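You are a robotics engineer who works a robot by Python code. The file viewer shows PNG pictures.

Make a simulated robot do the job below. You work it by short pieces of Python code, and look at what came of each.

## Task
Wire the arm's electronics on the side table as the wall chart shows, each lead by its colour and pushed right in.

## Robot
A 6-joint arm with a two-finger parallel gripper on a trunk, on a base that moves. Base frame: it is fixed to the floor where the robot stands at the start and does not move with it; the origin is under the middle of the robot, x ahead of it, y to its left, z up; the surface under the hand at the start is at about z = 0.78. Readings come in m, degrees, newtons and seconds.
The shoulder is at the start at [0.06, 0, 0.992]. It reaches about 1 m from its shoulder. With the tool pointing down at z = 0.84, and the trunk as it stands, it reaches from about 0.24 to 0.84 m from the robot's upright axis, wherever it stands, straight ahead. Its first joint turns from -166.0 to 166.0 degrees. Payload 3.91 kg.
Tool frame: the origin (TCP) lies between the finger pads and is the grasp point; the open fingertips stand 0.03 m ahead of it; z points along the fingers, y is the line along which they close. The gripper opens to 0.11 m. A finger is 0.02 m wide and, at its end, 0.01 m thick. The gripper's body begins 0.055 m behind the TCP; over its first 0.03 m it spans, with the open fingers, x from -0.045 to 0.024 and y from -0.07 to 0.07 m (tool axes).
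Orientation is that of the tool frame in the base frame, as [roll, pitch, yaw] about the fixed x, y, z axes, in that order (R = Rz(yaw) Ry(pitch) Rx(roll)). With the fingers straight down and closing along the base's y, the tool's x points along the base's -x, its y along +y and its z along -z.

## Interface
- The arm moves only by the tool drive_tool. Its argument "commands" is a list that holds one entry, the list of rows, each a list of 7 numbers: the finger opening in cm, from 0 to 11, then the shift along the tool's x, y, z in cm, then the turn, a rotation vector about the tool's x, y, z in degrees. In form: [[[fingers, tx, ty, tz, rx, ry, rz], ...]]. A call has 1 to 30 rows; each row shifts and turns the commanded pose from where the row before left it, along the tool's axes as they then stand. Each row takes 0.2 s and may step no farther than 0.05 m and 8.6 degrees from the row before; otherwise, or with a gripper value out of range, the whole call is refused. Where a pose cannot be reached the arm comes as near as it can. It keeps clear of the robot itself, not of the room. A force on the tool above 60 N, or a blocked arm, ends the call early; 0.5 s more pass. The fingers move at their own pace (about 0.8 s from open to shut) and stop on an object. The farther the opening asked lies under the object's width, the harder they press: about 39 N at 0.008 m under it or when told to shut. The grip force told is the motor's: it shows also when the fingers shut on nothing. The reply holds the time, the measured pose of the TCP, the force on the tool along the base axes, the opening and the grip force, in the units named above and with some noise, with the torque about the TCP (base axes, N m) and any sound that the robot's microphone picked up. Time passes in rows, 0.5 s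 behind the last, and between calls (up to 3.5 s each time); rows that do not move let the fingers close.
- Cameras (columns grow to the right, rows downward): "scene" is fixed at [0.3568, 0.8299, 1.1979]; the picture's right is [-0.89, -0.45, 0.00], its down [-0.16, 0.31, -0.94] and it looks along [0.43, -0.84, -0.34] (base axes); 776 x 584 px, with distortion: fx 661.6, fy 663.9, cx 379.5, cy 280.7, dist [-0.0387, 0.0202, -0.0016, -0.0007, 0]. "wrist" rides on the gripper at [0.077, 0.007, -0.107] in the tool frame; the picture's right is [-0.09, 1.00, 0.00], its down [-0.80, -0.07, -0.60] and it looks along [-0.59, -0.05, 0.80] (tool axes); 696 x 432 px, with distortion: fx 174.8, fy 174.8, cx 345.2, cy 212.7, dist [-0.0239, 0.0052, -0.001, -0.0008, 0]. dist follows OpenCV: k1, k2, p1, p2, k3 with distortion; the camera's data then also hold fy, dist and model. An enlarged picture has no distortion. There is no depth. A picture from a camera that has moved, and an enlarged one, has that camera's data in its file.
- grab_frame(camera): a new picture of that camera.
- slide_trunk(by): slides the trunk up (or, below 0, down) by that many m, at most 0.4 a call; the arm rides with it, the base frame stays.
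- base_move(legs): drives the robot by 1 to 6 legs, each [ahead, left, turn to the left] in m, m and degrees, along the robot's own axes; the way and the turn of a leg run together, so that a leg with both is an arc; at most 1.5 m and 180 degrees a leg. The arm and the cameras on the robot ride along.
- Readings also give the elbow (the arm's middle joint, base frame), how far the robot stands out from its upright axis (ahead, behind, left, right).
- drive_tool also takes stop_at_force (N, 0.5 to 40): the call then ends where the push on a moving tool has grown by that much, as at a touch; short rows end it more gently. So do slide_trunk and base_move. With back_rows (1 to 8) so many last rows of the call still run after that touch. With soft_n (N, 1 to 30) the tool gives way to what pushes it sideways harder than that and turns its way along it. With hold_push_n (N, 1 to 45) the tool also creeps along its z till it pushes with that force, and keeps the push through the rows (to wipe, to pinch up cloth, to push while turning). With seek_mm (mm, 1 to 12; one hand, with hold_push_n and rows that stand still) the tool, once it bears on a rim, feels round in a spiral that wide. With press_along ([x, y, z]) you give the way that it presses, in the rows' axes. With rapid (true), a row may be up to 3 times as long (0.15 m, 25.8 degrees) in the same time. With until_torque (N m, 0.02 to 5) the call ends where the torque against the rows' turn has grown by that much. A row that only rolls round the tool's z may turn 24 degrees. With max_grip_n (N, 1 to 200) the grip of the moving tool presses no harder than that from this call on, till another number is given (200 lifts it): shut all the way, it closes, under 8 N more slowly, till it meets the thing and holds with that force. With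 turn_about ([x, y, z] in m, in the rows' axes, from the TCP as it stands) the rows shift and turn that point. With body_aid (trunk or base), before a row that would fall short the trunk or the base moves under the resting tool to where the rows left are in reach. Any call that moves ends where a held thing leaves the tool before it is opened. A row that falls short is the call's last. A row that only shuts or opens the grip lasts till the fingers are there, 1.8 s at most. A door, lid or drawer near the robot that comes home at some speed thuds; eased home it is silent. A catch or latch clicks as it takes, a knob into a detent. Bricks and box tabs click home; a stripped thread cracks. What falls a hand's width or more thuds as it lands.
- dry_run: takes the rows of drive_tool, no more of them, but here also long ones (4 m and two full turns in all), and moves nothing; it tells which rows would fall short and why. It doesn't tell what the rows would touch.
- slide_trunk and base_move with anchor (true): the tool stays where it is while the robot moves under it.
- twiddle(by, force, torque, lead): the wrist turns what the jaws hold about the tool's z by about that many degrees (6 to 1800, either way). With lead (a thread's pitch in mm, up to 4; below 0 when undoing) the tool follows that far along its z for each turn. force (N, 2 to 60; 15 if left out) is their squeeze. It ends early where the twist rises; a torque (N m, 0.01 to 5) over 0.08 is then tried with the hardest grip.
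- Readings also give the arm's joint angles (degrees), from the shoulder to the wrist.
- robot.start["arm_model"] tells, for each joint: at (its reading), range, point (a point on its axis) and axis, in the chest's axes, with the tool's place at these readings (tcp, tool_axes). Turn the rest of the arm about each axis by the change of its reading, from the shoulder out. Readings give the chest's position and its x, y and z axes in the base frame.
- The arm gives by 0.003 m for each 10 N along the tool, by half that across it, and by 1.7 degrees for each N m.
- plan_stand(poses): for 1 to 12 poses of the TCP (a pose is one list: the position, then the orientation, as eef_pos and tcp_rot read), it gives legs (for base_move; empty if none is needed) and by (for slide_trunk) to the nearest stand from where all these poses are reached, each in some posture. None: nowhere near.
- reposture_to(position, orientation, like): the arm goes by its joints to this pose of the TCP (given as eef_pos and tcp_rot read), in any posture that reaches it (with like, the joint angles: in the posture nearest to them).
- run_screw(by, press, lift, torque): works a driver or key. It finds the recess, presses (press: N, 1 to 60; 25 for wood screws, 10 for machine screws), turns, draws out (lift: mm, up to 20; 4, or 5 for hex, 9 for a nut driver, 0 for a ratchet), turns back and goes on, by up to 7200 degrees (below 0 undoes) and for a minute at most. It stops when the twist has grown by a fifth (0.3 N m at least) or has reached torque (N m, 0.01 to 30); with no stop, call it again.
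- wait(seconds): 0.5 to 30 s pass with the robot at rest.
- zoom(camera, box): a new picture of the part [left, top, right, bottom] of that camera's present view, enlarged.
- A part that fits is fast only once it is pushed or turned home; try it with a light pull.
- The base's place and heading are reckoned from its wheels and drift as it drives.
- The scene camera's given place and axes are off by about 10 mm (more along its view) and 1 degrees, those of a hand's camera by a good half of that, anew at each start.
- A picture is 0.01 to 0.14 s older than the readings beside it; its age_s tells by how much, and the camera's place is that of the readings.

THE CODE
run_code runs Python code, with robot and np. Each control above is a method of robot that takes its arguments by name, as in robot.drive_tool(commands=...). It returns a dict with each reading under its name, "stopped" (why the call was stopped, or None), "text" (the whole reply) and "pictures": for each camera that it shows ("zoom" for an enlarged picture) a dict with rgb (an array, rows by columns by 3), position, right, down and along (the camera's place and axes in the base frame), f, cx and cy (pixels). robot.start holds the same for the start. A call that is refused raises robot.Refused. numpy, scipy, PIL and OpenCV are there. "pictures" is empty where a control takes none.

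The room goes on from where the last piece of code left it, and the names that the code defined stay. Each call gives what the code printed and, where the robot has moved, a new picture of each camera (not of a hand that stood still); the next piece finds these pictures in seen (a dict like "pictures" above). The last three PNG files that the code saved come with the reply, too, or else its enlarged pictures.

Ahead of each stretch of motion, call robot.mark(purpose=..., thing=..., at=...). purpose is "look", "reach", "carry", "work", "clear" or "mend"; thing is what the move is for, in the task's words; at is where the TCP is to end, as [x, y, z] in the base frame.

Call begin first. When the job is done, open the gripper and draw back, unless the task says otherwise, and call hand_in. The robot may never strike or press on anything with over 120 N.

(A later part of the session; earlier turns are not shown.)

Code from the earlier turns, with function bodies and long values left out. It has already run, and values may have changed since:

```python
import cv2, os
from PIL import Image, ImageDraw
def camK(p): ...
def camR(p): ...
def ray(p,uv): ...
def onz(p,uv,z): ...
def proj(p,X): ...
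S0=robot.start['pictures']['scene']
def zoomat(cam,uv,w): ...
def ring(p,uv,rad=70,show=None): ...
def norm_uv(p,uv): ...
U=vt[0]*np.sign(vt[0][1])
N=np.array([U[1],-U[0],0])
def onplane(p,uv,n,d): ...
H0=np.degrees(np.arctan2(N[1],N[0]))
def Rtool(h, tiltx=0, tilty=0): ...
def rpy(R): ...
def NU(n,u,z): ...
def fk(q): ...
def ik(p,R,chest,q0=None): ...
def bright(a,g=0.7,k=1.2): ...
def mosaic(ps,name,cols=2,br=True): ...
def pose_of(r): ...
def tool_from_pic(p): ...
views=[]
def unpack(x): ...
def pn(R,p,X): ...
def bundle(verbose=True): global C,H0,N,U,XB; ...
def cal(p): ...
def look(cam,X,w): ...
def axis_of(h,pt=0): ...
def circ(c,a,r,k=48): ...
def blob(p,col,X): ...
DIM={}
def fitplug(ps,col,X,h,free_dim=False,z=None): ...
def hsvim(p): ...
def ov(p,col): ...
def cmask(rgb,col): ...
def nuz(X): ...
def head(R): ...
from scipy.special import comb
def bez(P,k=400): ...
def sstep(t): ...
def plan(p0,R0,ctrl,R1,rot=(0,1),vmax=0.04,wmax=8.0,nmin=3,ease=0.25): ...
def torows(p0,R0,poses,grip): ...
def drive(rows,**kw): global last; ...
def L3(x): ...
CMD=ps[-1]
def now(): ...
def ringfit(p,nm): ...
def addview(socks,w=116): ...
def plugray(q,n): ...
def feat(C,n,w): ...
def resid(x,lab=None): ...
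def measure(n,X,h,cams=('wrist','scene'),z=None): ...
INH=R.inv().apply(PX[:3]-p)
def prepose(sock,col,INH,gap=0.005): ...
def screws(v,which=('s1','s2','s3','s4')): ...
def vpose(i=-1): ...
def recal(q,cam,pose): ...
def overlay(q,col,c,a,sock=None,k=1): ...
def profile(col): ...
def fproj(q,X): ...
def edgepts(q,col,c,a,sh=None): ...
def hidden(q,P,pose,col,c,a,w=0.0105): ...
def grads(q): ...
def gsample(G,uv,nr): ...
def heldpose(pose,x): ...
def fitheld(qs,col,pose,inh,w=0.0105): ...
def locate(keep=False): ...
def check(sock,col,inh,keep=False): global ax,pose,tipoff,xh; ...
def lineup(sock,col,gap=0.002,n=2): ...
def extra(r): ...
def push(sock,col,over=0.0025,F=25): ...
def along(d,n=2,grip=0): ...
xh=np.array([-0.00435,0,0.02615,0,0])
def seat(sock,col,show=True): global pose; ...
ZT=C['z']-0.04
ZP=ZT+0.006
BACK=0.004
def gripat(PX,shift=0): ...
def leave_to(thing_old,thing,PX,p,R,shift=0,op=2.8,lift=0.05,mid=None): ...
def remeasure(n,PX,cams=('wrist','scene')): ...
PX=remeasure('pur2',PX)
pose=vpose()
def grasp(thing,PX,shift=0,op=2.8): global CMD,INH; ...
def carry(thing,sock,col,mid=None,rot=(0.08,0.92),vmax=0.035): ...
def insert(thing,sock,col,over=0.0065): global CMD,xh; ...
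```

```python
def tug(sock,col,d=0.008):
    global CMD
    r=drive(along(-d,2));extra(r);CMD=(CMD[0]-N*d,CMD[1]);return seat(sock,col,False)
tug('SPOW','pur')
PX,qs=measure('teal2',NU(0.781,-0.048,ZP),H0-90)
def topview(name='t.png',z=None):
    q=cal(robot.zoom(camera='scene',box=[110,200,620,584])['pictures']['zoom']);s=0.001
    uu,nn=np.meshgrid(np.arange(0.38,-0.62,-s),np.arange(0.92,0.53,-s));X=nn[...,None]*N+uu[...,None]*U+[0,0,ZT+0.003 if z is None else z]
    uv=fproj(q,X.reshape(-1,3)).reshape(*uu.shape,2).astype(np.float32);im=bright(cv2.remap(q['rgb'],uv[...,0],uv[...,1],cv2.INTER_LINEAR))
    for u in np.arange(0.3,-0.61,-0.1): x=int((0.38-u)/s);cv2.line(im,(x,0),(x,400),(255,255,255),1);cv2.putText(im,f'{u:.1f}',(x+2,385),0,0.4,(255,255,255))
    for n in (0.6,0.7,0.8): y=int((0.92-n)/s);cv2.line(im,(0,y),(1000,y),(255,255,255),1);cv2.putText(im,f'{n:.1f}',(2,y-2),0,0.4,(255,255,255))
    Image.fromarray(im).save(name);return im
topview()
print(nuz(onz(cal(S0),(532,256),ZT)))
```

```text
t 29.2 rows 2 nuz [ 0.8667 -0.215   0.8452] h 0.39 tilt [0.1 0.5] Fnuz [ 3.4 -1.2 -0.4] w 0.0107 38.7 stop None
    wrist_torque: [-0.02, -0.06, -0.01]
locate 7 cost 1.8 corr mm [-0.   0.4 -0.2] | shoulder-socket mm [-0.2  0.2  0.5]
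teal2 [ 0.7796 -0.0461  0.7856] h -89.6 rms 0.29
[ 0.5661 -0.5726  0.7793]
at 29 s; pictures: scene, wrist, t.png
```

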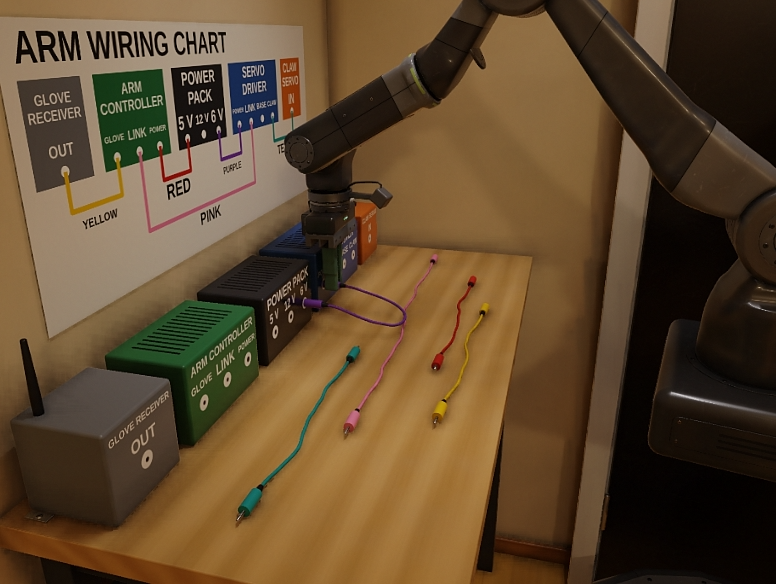

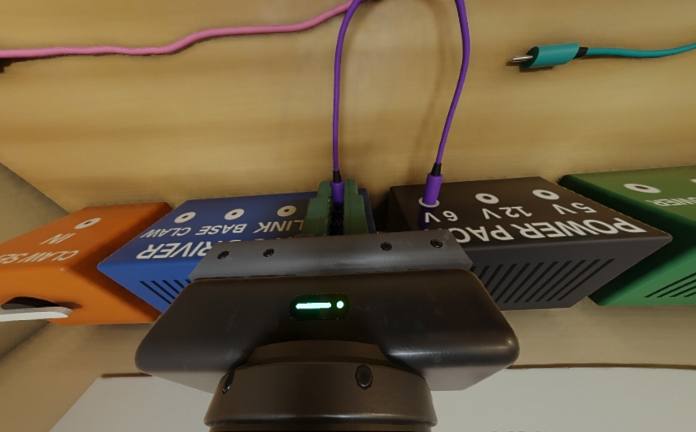

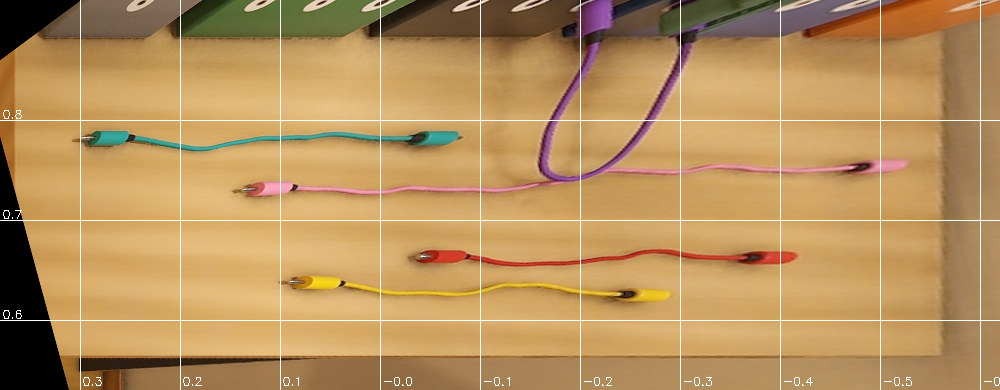

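```python
def leave_to(thing_old,thing,PX,p,R,shift=0,op=2.8,lift=0.05,mid=None,off=(0,0,0.02),go=True):
    t=gripat(PX,shift);hv=t+off
    ctrl=[p+[0,0,lift],p+[0,0,lift]-N*0.01]+([] if mid is None else mid)+[hv+[0,0,0.06],hv+[0,0,0.03],hv]
    ps=plan(p,R,ctrl,Rtool(PX[3]),rot=(0.06,0.95))
    rows=torows(p,R,ps,op)
    if not go: print(np.array([np.r_[nuz(a),head(b)-H0] for a,b in ps]));return
    d=robot.dry_run(commands=[rows])['text']
    assert d.startswith('every row'),d
    robot.mark(purpose='clear',thing=thing_old,at=L3(p));drive([[2.8,0,0,0,0,0,0]])
    robot.mark(purpose='reach',thing=thing,at=L3(t));r=drive(rows);extra(r);print('aim',nuz(hv));return r
leave_to('purple lead','teal lead',PX,*CMD,go=False)
r=leave_to('purple lead','teal lead',PX,*CMD)
pose=locate(True);print(nuz(pose[0]));PX=remeasure('teal2',PX)
```

```text
[[  0.8646  -0.2141   0.8504   0.1577]
 [  0.8627  -0.2121   0.8665  -1.679 ]
 [  0.8554  -0.2002   0.8797  -7.6035]
 [  0.8466  -0.184    0.8845 -14.916 ]
 [  0.839   -0.1692   0.886  -22.2855]
 [  0.8321  -0.1554   0.8861 -29.6762]
 [  0.8257  -0.1422   0.8855 -37.0762]
 [  0.8195  -0.1292   0.8843 -44.4801]
 [  0.8134  -0.1163   0.8826 -51.884 ]
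 [  0.8073  -0.1032   0.8802 -59.2844]
 [  0.801   -0.0896   0.8769 -66.6759]
 [  0.7944  -0.0751   0.8722 -74.0474]
 [  0.7873  -0.0594   0.8645 -81.366 ]
 [  0.7815  -0.0463   0.8517 -87.3149]
 [  0.7796  -0.0422   0.8368 -89.5992]
 [  0.7796  -0.0421   0.8305 -89.5992]]
t 30.0 rows 1 nuz [ 0.8651 -0.2144  0.8456] h 0.39 tilt [0.1 0.6] Fnuz [ 0.1 -0.   0.4] w 0.028 0.2 stop None
t 34.4 rows 16 nuz [ 0.7791 -0.0432  0.8307] h -89.41 tilt [ 0.5 -0.3] Fnuz [-0.4  0.7  0.2] w 0.028 0.0 stop None
    wrist_torque: [0.01, 0.02, 0.0]
aim [ 0.7796 -0.0421  0.8305]
locate 2 cost 1.6 corr mm [ 0.5 -1.  -0.1] | [ 0.779  -0.0437  0.8302]
teal2 [ 0.7797 -0.0462  0.7856] h -89.5 rms 0.42
at 34 s; pictures: scene, wrist, m.png
```

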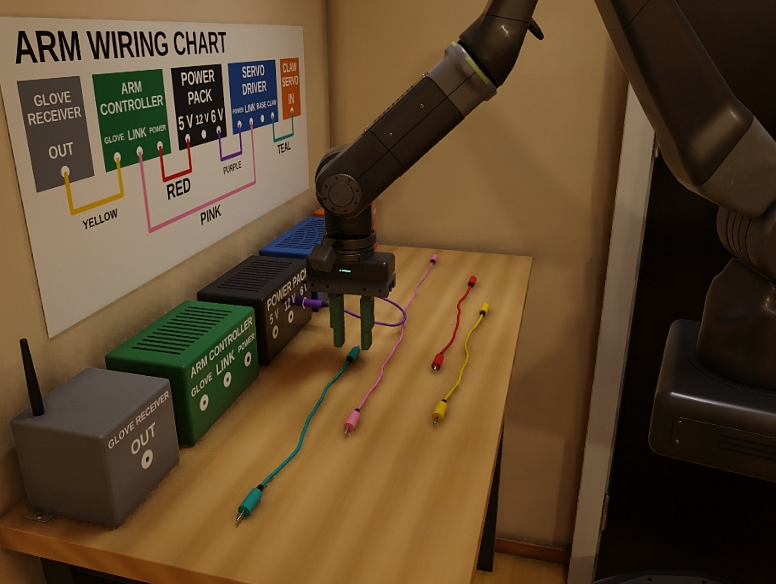

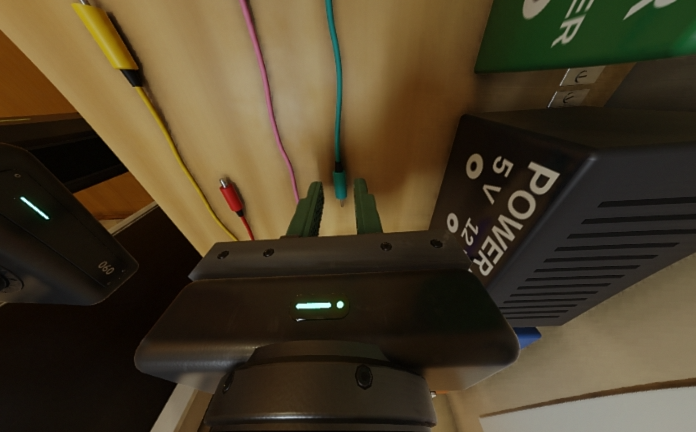

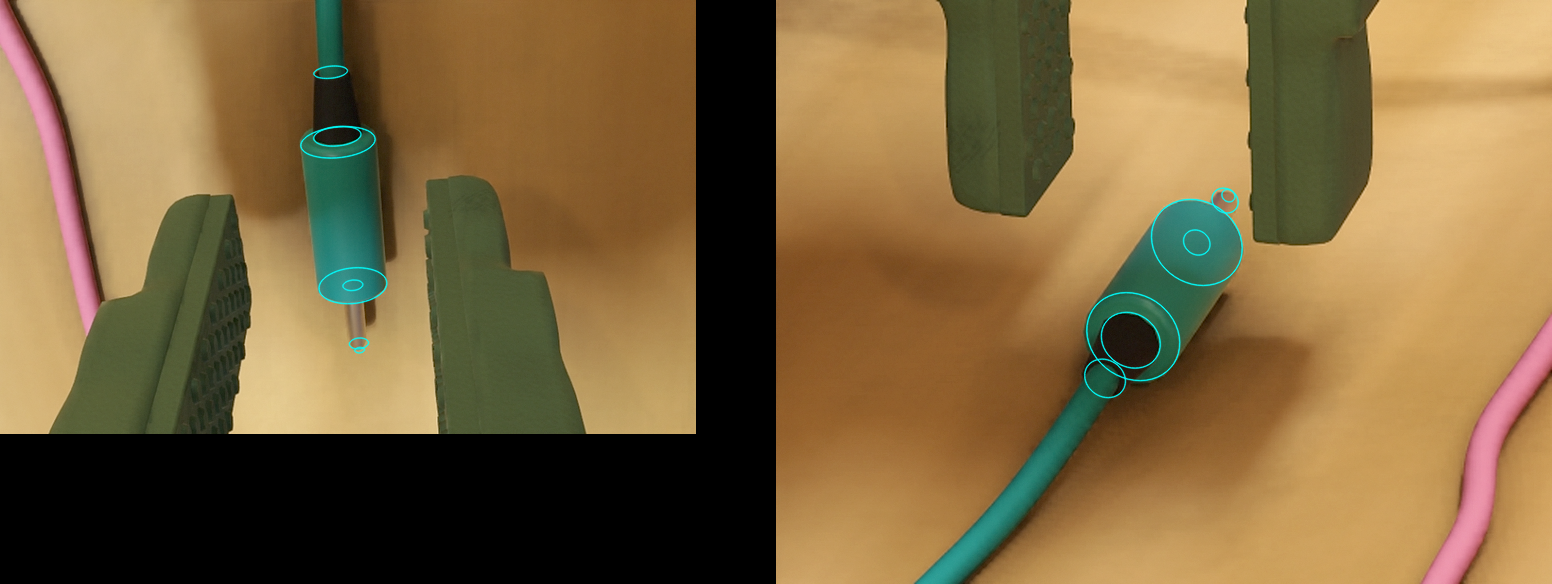

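```python
import time
def simlead(X0,path,EI=3.4e-5,mp=0.005,mu=0.6,tend=0.8,damp=1.0,rec=0.2):
    """X0 nodes (0,1 = held plug centre and tail; last two = free plug's centre and front). path: [(centre nuz, heading deg)] each 0.2 s"""
    X=X0.copy();V=np.zeros_like(X);n=len(X);l=np.linalg.norm(np.diff(X,axis=0),axis=1)
    m=np.full(n,0.025*l[3]);m[-2]=mp*.7;m[-1]=mp*.3;m=m[:,None]
    kb=EI/((l[1:]+l[:-1])/2);kb[0]=EI/(l[1]/2);kb[-1]*=100;kb[-2]=EI/(l[3]/2)
    rad=np.full(n,0.0022);rad[-3:]=[0.0055,0.006,0.004];dt=4e-4;T=0.2*(len(path)-1);out=[]
    P=np.array([np.r_[c,h] for c,h in path]);ts=np.arange(0,T+tend,dt);PP=np.array([np.interp(ts,np.arange(len(P))*0.2,P[:,j]) for j in range(4)]).T
    for i,pp in enumerate(PP):
        h=np.radians(pp[3]);X[0]=pp[:3];X[1]=pp[:3]-0.0245*np.array([np.cos(h),np.sin(h),0]);V[:2]=0
        Y=X+V*0.0004
        E=Y[1:]-Y[:-1];L=np.sqrt((E*E).sum(1));t=E/L[:,None];G=(200*(L-l))[:,None]*t
        d=(t[1:]*t[:-1]).sum(1)[:,None]
        G[:-1]-=kb[:,None]*(t[1:]-d*t[:-1])/L[:-1,None];G[1:]-=kb[:,None]*(t[:-1]-d*t[1:])/L[1:,None]
        F=np.zeros_like(X);F[:-1]+=G;F[1:]-=G
        V+=dt*(F/m-damp*V);V[:,2]-=9.81*dt
        dv=np.maximum((rad-X[:,2])/dt-V[:,2],0);V[:,2]+=dv;vt=np.hypot(V[:,0],V[:,1])+1e-12;V[:,:2]*=np.maximum(1-mu*dv/vt,0)[:,None]
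        X+=dt*V
        if i%int(round(rec/dt))==0: out.append(X.copy())
    return np.array(out)
def straight(c,h,Lc=0.28):
    a=axis_of(h);k=int(round(Lc/0.014));s=np.r_[0,0.0245+np.linspace(0,Lc,k+1),0.049+Lc,0.077+Lc];return np.array(c)-np.outer(s,a)
def topath(ps): return [(nuz(p+R.apply([-BACK,0,0.0252]))-[0,0,ZT],head(R)-H0) for p,R in ps]
def endp(X): d=X[-1]-X[-3];return np.round(X[-2],3),round(np.degrees(np.arctan2(d[1],d[0])))
# check on the purple lead's first carry
p=NU(0.82,-0.047,ZT+0.0312);R=Rtool(H0+90);pg=NU(0.849,-0.131,0.8445)
ps=[(p,R)]+plan(p,R,[p+[0,0,0.045],pg-N*0.05+[0,0,0.012],pg-N*0.025,pg],Rtool(H0),rot=(0.08,0.92))
for EI,mp,mu in [(3.4e-5,.005,.6),(7e-5,.005,.6),(7e-5,.003,.4),(1.4e-4,.005,.6)]:
    t0=time.time();o=simlead(straight(*topath(ps)[0]),topath(ps),EI,mp,mu);X=o[-1];print(EI,mp,mu,endp(X),np.round(X[X[:,0].argmin()],3),time.time()-t0)
```

```text
3.4e-05 0.005 0.6 (array([ 0.82 , -0.372,  0.006]), -85) [ 0.787 -0.143  0.015] 0.4157142639160156
7e-05 0.005 0.6 (array([ 0.82 , -0.375,  0.006]), -107) [ 0.779 -0.162  0.014] 0.4025695323944092
7e-05 0.003 0.4 (array([ 0.823, -0.385,  0.006]), -84) [ 0.772 -0.188  0.007] 0.4002399444580078
0.00014 0.005 0.6 (array([ 0.822, -0.381,  0.006]), -57) [ 0.759 -0.23   0.004] 0.4096801280975342
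at 34 s; pictures: none, as the robot has not moved
```

```python
from scipy.interpolate import BSpline
def bez(P,k=400):
    P=np.array(P,float);n=len(P)-1;t=np.linspace(0,1,k)[:,None]
    if n>6:
        kn=np.r_[0,0,0,np.linspace(0,1,n-1),1,1,1];return BSpline(kn,P,3)(t[:,0])
    return sum(comb(n,i)*t**i*(1-t)**(n-i)*P[i] for i in range(n+1))
def draw(os_,name='t.png'):
    ims=[]
    for o in os_:
        im=np.full((800,1000,3),255,'uint8')
        tp=lambda X:np.int32(np.c_[(0.38-X[:,1])*1000,(0.92-X[:,0])*1000]);sd=lambda X:np.int32(np.c_[(0.38-X[:,1])*1000,790-X[:,2]*1000])
        cv2.line(im,(0,37),(1000,37),(0,0,0),2);cv2.line(im,(0,354),(1000,354),(0,0,0),1);cv2.line(im,(0,790),(1000,790),(0,0,0),1)
        cv2.polylines(im,[tp(np.array([[.88,-.13],[.78,-.115],[.74,-.165],[.78,-.216],[.88,-.216]]))],False,(150,0,200),2);cv2.polylines(im,[tp(np.array([[.731,.14],[.755,-.51]]))],False,(255,120,180),2)
        cv2.rectangle(im,(495,750),(596,790),(150,0,200),1)
        for X in o[::2]: cv2.polylines(im,[tp(X),sd(X)],False,(150,200,200),1)
        cv2.polylines(im,[tp(o[:,-1]),sd(o[:,-1])],False,(255,0,0),1);cv2.polylines(im,[tp(o[-1]),sd(o[-1])],False,(0,120,120),3)
        ims.append(dict(rgb=cv2.resize(im,None,fx=.75,fy=.75,interpolation=cv2.INTER_AREA)))
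    mosaic(ims,name,br=False)
t=gripat(PX);Rt=Rtool(PX[3]);INH=np.array([-BACK,0,0.0252]);pg,Rg=prepose('IN','tea',INH)
def tealpath(nm,ua,ub,zt,ud,r0):
    return plan(t,Rt,[t+[0,0,0.08],NU(0.785,-0.07,ZT+0.25),NU(nm,ua,ZT+zt),NU(nm,ub,ZT+zt),NU(nm,ud,ZT+0.25),NU(nm+0.005,-0.50,ZT+0.11),pg-N*0.025,pg],Rg,rot=(r0,0.98),vmax=0.04)
os_=[]
for prm in [(0.80,-0.14,-0.40,0.40,-0.48,0.5),(0.80,-0.14,-0.40,0.40,-0.48,0.75),(0.80,-0.14,-0.36,0.38,-0.46,0.75),(0.815,-0.14,-0.36,0.38,-0.46,0.3)]:
    ps=[(t,Rt)]+tealpath(*prm);o=simlead(straight(*topath(ps)[0]),topath(ps),1.3e-4);os_.append(o);print(prm,len(ps),endp(o[-1]))
draw(os_)
```

```text
(0.8, -0.14, -0.4, 0.4, -0.48, 0.5) 31 (array([ 0.753, -0.35 ,  0.006]), 28)
(0.8, -0.14, -0.4, 0.4, -0.48, 0.75) 34 (array([ 0.775, -0.354,  0.006]), 17)
(0.8, -0.14, -0.36, 0.38, -0.46, 0.75) 33 (array([ 0.772, -0.306,  0.006]), 33)
(0.815, -0.14, -0.36, 0.38, -0.46, 0.3) 28 (array([ 0.761, -0.359,  0.006]), 22)
at 34 s; pictures: t.png
```

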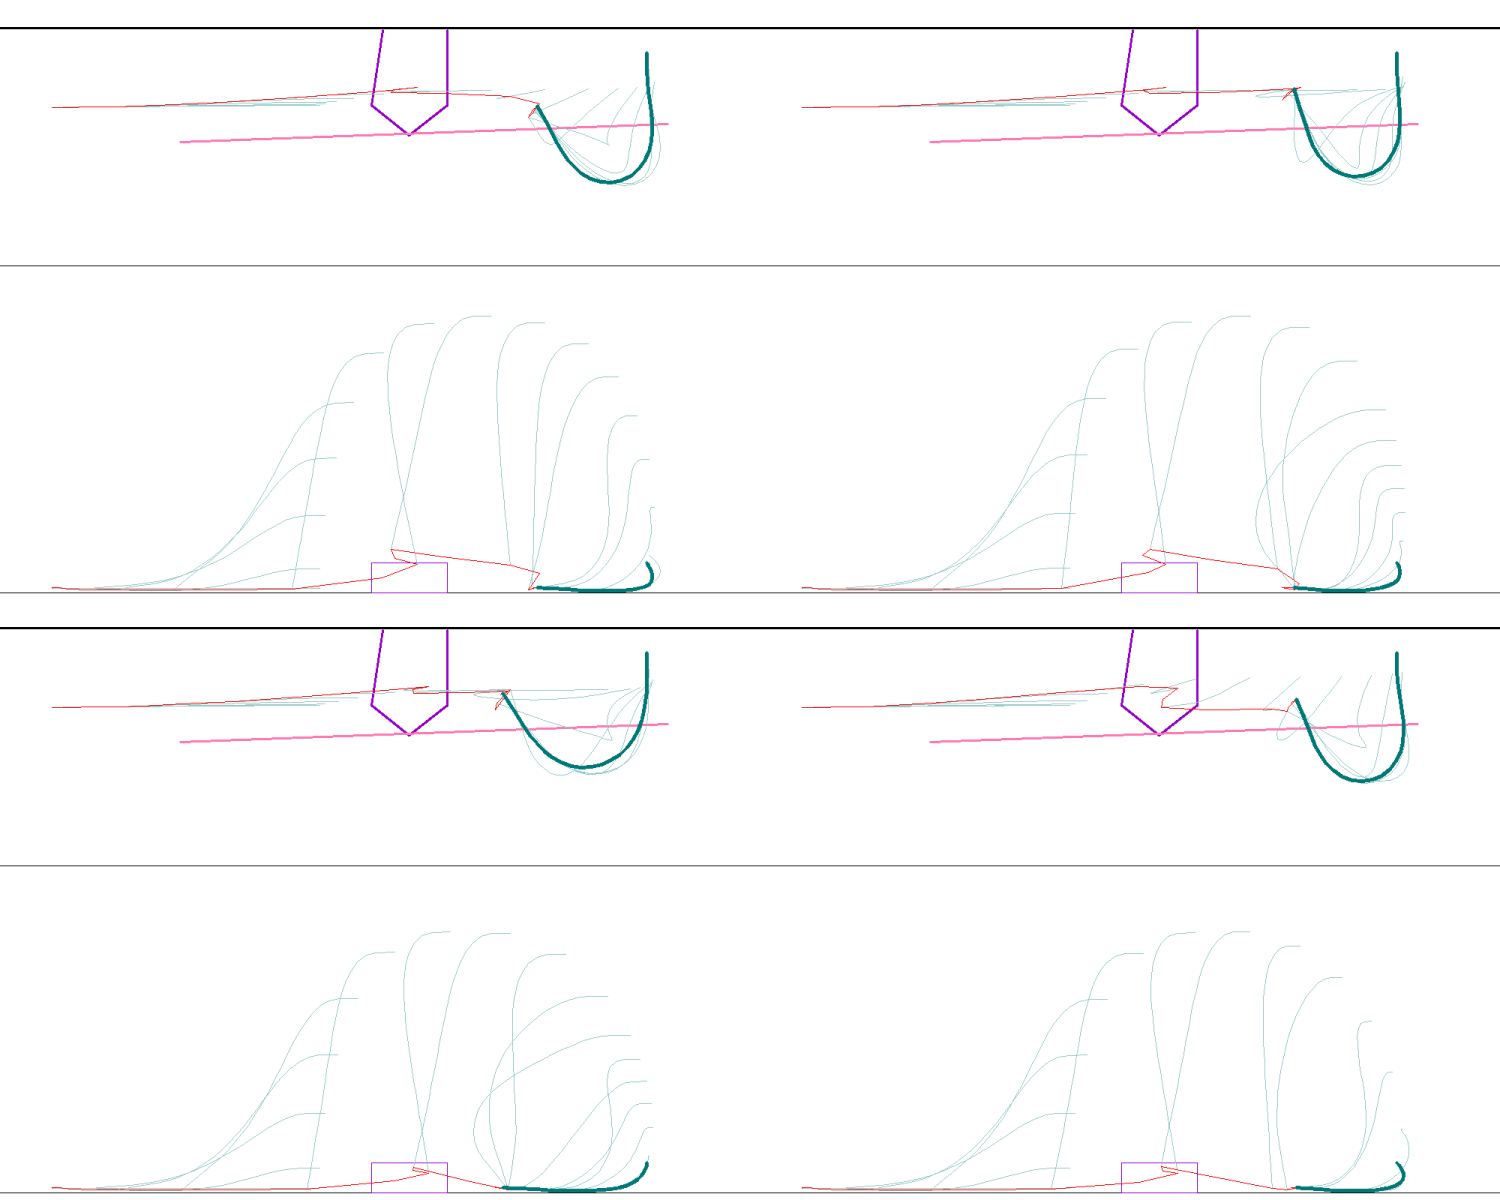

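```python
def teal_up(nm=0.808,ue=-0.335,zt=0.40,vm=0.035):
    return plan(t,Rt,[t+[0,0,0.08],NU(0.78,-0.03,ZT+0.2),NU(0.782,-0.02,ZT+0.33),NU(0.785,-0.05,ZT+0.40),NU(0.795,-0.16,ZT+0.42),NU(nm,-0.28,ZT+0.41),NU(nm,ue,ZT+zt-0.015)],Rt,vmax=vm)
def teal_down(p,R,nm=0.808,r0=0.2):
    return plan(p,R,[p+NU(0,-0.015,-0.06),NU(nm,-0.46,ZT+0.25),NU(nm,-0.50,ZT+0.10),pg-N*0.03,pg],Rg,rot=(r0,0.97),vmax=0.03)
os_=[]
for prm in [(0.808,-0.335,.2),(0.808,-0.335,.45),(0.815,-0.33,.3),(0.808,-0.32,.6)]:
    a=teal_up(*prm[:2]);b=teal_down(*a[-1],prm[0],prm[2]);ps=[(t,Rt)]+a+[a[-1]]*5+b
    for EI,mp,mu,dm in [(0.9e-4,.005,.8,3),(1.6e-4,.008,.5,2),(1.3e-4,.005,.6,2)]:
        o=simlead(straight(*topath(ps)[0]),topath(ps),EI,mp,mu,damp=dm);print(prm,len(a),len(b),endp(o[-1]))
    os_.append(o)
draw(os_)
print(robot.dry_run(commands=[torows(*pose,[(t,Rt)]+a,2.8)])['text'])
```

```text
(0.808, -0.335, 0.2) 22 19 (array([ 0.785, -0.294,  0.006]), 56)
(0.808, -0.335, 0.2) 22 19 (array([ 0.79 , -0.289,  0.006]), 35)
(0.808, -0.335, 0.2) 22 19 (array([ 0.793, -0.291,  0.006]), 38)
(0.808, -0.335, 0.45) 22 21 (array([ 0.779, -0.281,  0.006]), 53)
(0.808, -0.335, 0.45) 22 21 (array([ 0.779, -0.275,  0.006]), 44)
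(0.808, -0.335, 0.45) 22 21 (array([ 0.776, -0.273,  0.006]), 43)
(0.815, -0.33, 0.3) 22 20 (array([ 0.789, -0.286,  0.006]), 54)
(0.815, -0.33, 0.3) 22 20 (array([ 0.794, -0.28 ,  0.006]), 38)
(0.815, -0.33, 0.3) 22 20 (array([ 0.791, -0.279,  0.006]), 42)
(0.808, -0.32, 0.6) 22 23 (array([ 0.779, -0.263,  0.006]), 66)
(0.808, -0.32, 0.6) 22 23 (array([ 0.779, -0.258,  0.006]), 52)
(0.808, -0.32, 0.6) 22 23 (array([ 0.773, -0.245,  0.006]), 59)
every row is in reach
at 34 s; pictures: scene, wrist, t.png
```

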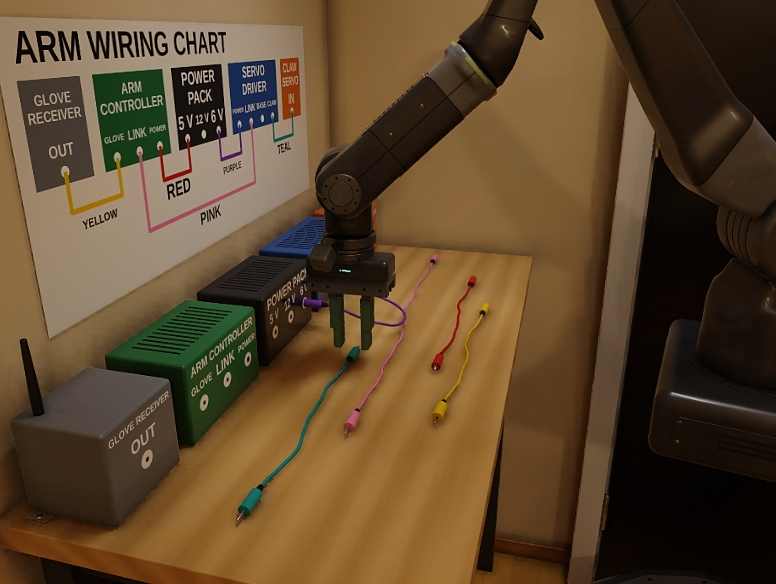

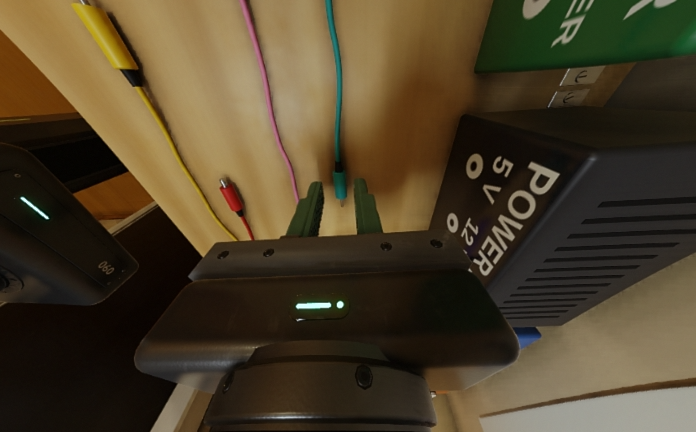

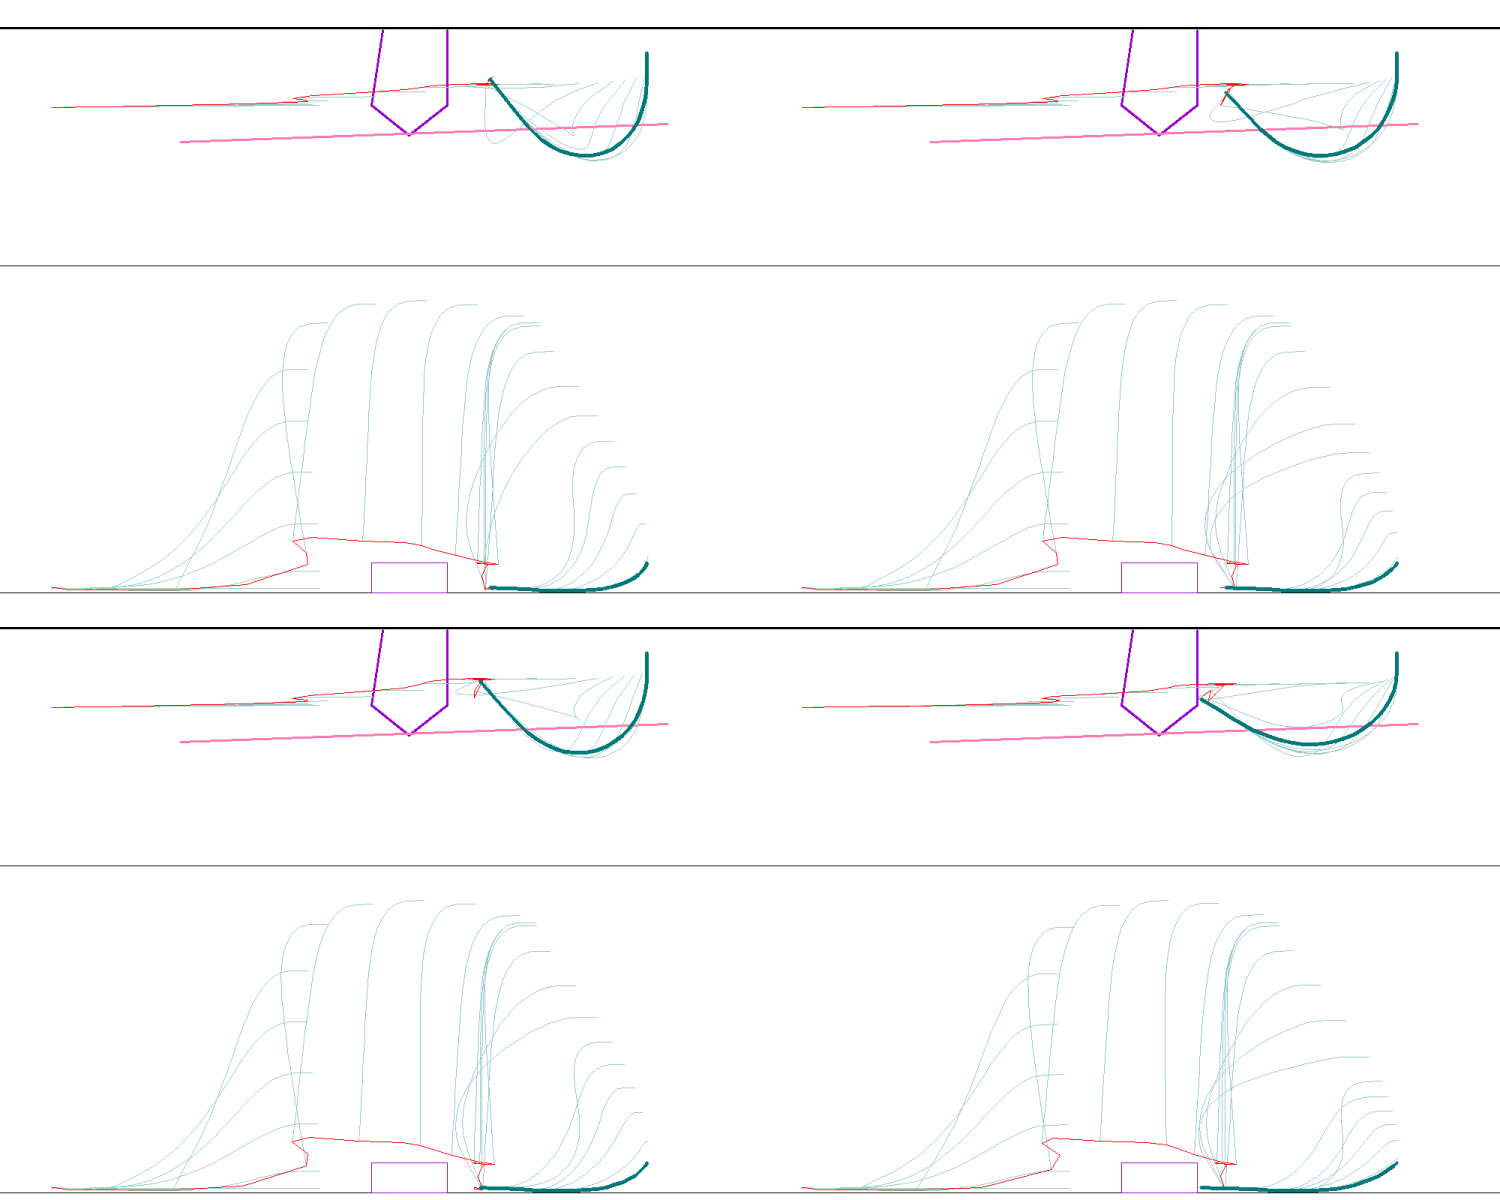

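```python
grasp('teal lead',PX)
a=teal_up(0.818,-0.335)
robot.mark(purpose='carry',thing='teal lead',at=L3(pg))
r=drive(torows(*CMD,a,0));extra(r);CMD=a[-1];print('aim',nuz(CMD[0]))
X=NU(0.818,-0.275,ZT+0.06);qs=[look('scene',X,130),look('wrist',X,116)];mosaic(qs,'m.png')
```

```text
t 36.4 rows 5 nuz [ 0.7811 -0.0441  0.8121] h -89.61 tilt [0.  0.4] Fnuz [0.5 0.4 0.6] w 0.0111 38.6 stop None
    wrist_torque: [0.01, -0.02, -0.03]
t 41.7 rows 22 nuz [ 0.8193 -0.3368  1.1656] h -89.61 tilt [0.  0.4] Fnuz [-0.9  0.5 -1. ] w 0.0111 38.6 stop None
    wrist_torque: [0.0, -0.01, 0.01]
aim [ 0.818  -0.335   1.1643]
at 44 s; pictures: scene, wrist, m.png
```

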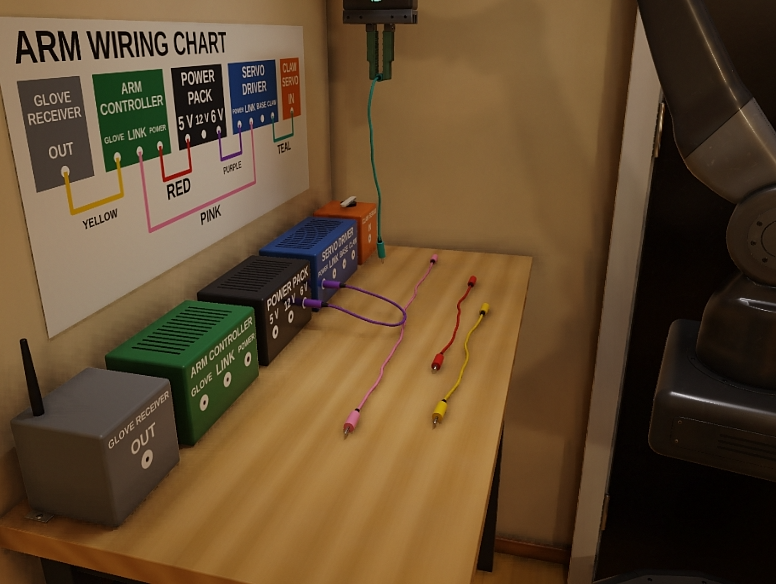

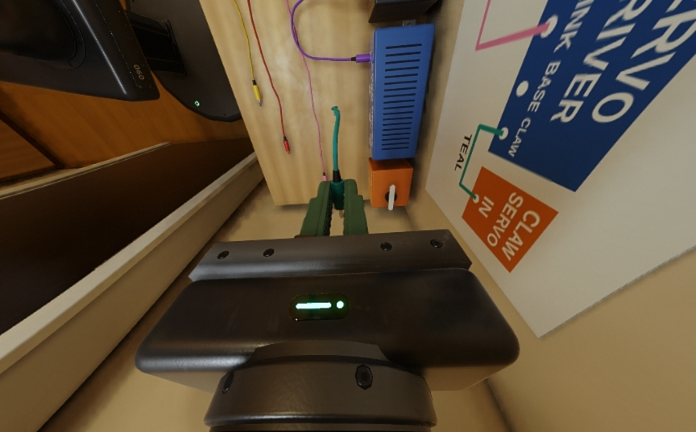

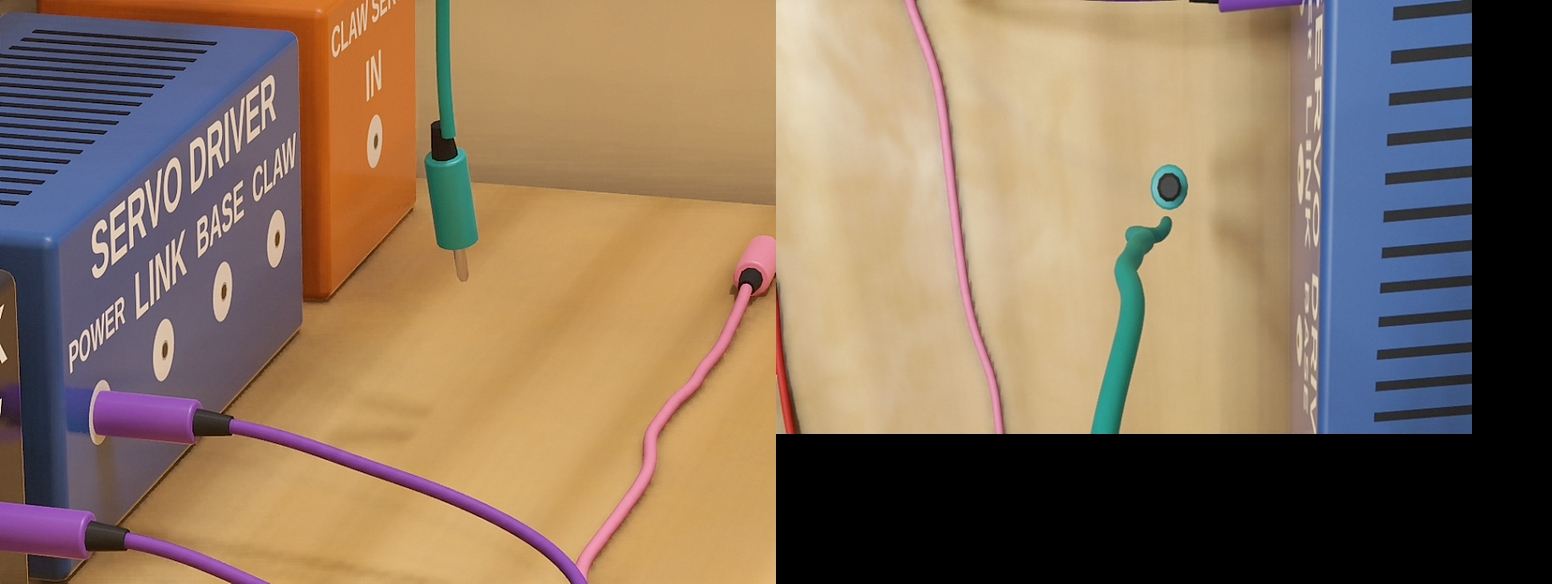

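```python
qs=[look('scene',X,130),look('wrist',X,116)];mosaic(qs,'m.png');print([q['age_s'] for q in qs])
def tri(qs,uvs):
    A=np.zeros((3,3));b=np.zeros(3)
    for q,uv in zip(qs,uvs):
        o,v=ray(q,uv);M=np.eye(3)-np.outer(v,v);A+=M;b+=M@o
    return np.linalg.solve(A,b)
```

```text
[0.109, 0.043]
at 49 s; pictures: m.png
```

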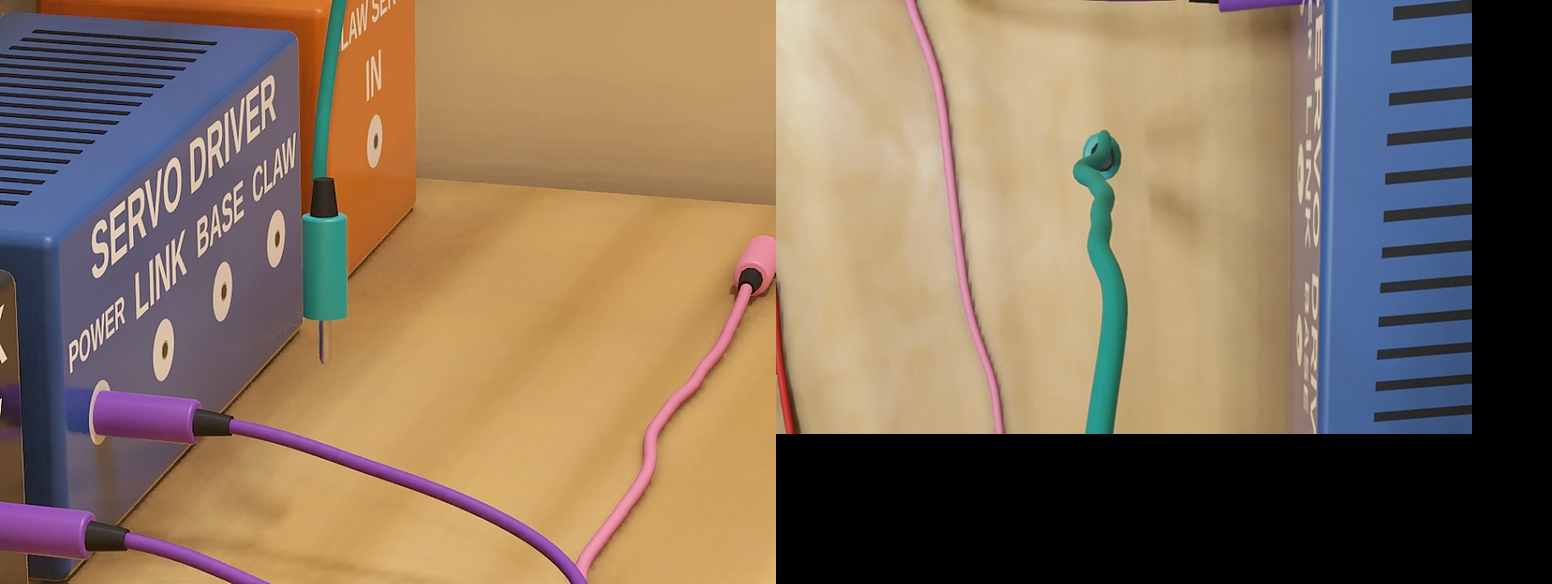

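```python
uvs=proj(cal(S0),X)[0];res=[]
for i in range(8):
    q=cal(zoomat('scene',uvs,130));m=cmask(q['rgb'],'tea');m=cv2.morphologyEx(m,cv2.MORPH_OPEN,np.ones((25,25),'uint8'));yy,xx=np.nonzero(m)
    c=(xx.mean(),yy.mean());res.append(c);print(np.round(c),nuz(onplane(q,c,U,-0.275)))
print(nuz(onplane(q,np.mean(res,0),N,0.8193)))
```

```text
[386. 255.] [ 0.8186 -0.275   0.8501]
[354. 258.] [ 0.8279 -0.275   0.8487]
[381. 232.] [ 0.82   -0.275   0.8568]
[372. 263.] [ 0.8225 -0.275   0.8474]
[363. 251.] [ 0.8252 -0.275   0.8508]
[377. 234.] [ 0.8211 -0.275   0.8562]
[370. 263.] [ 0.8231 -0.275   0.8475]
[371. 253.] [ 0.8228 -0.275   0.8504]
[ 0.8193 -0.2637  0.8549]
at 56 s; pictures: 361_zoom.png, 362_zoom.png, 363_zoom.png
```

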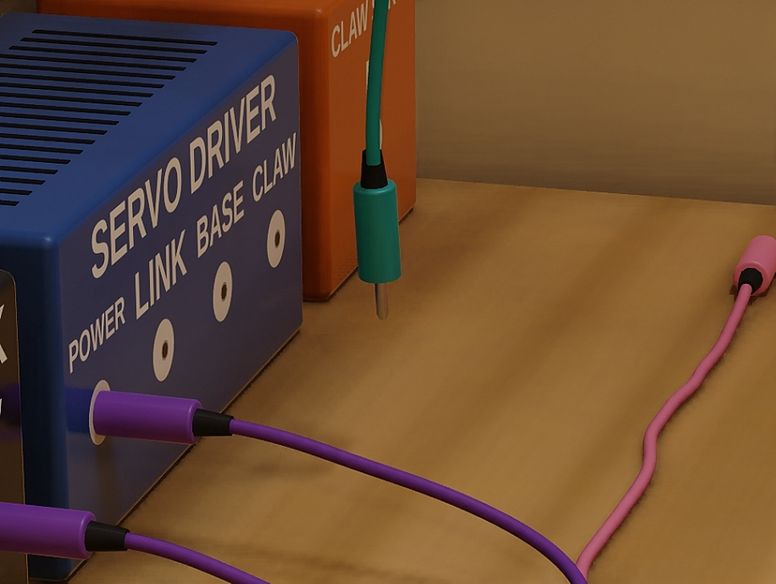

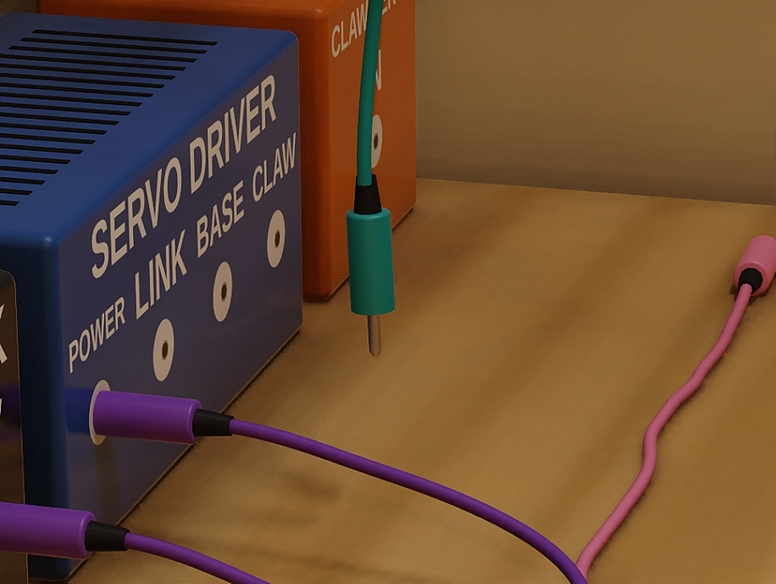

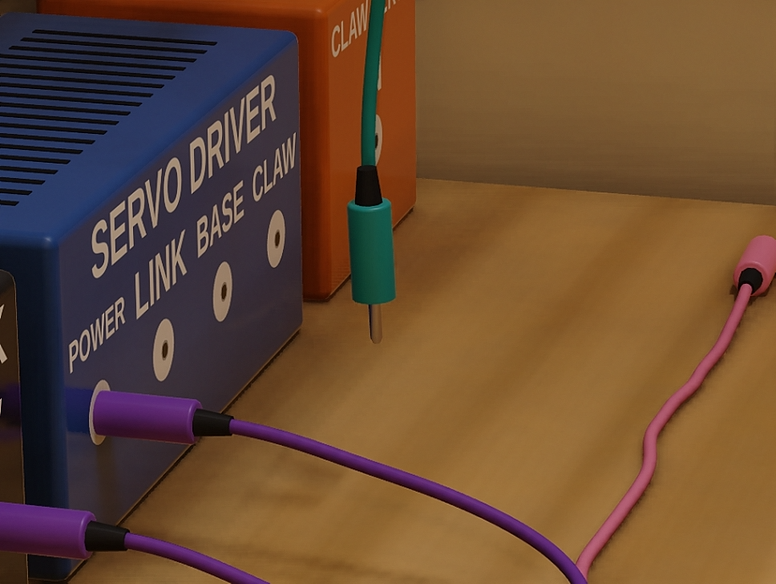

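```python
pg,Rg=prepose('IN','tea',INH,gap=0.006)
p=CMD[0]+NU(0.0012,-0.0015,0.001);R=CMD[1]
b=plan(p,R,[p+NU(0,-0.015,-0.06),NU(0.815,-0.46,ZT+0.25),NU(0.812,-0.50,ZT+0.10),pg-N*0.03,pg],Rg,rot=(0.25,0.97),vmax=0.03)
print(min(x@U for x,_ in b),len(b))
rows=torows(p,R,b,0);d=robot.dry_run(commands=[rows])['text'];assert d.startswith('every row'),d
r=drive(rows);extra(r);check('IN','tea',INH,True);topview()
```

```text
-0.48418245995028675 19
t 60.8 rows 19 nuz [ 0.8445 -0.481   0.8409] h -0.21 tilt [-0.4 -0.1] Fnuz [-0.1  0.2  0. ] w 0.0111 38.6 stop None
    wrist_torque: [-0.03, 0.02, -0.02]
locate 3 cost 5.1 corr mm [-1.6  1.4  0.1] | in hand mm [-2.93  0.03 26.51] pitch,yaw [ 0.28 -0.28] pts [49, 33] rms px 0.92
tip-socket [-9.6  3.7 -4.7] axis deg (u,z) [-0.42  0.57] shoulder gap mm 23.56
at 61 s; pictures: scene, wrist, m.png, t.png
```

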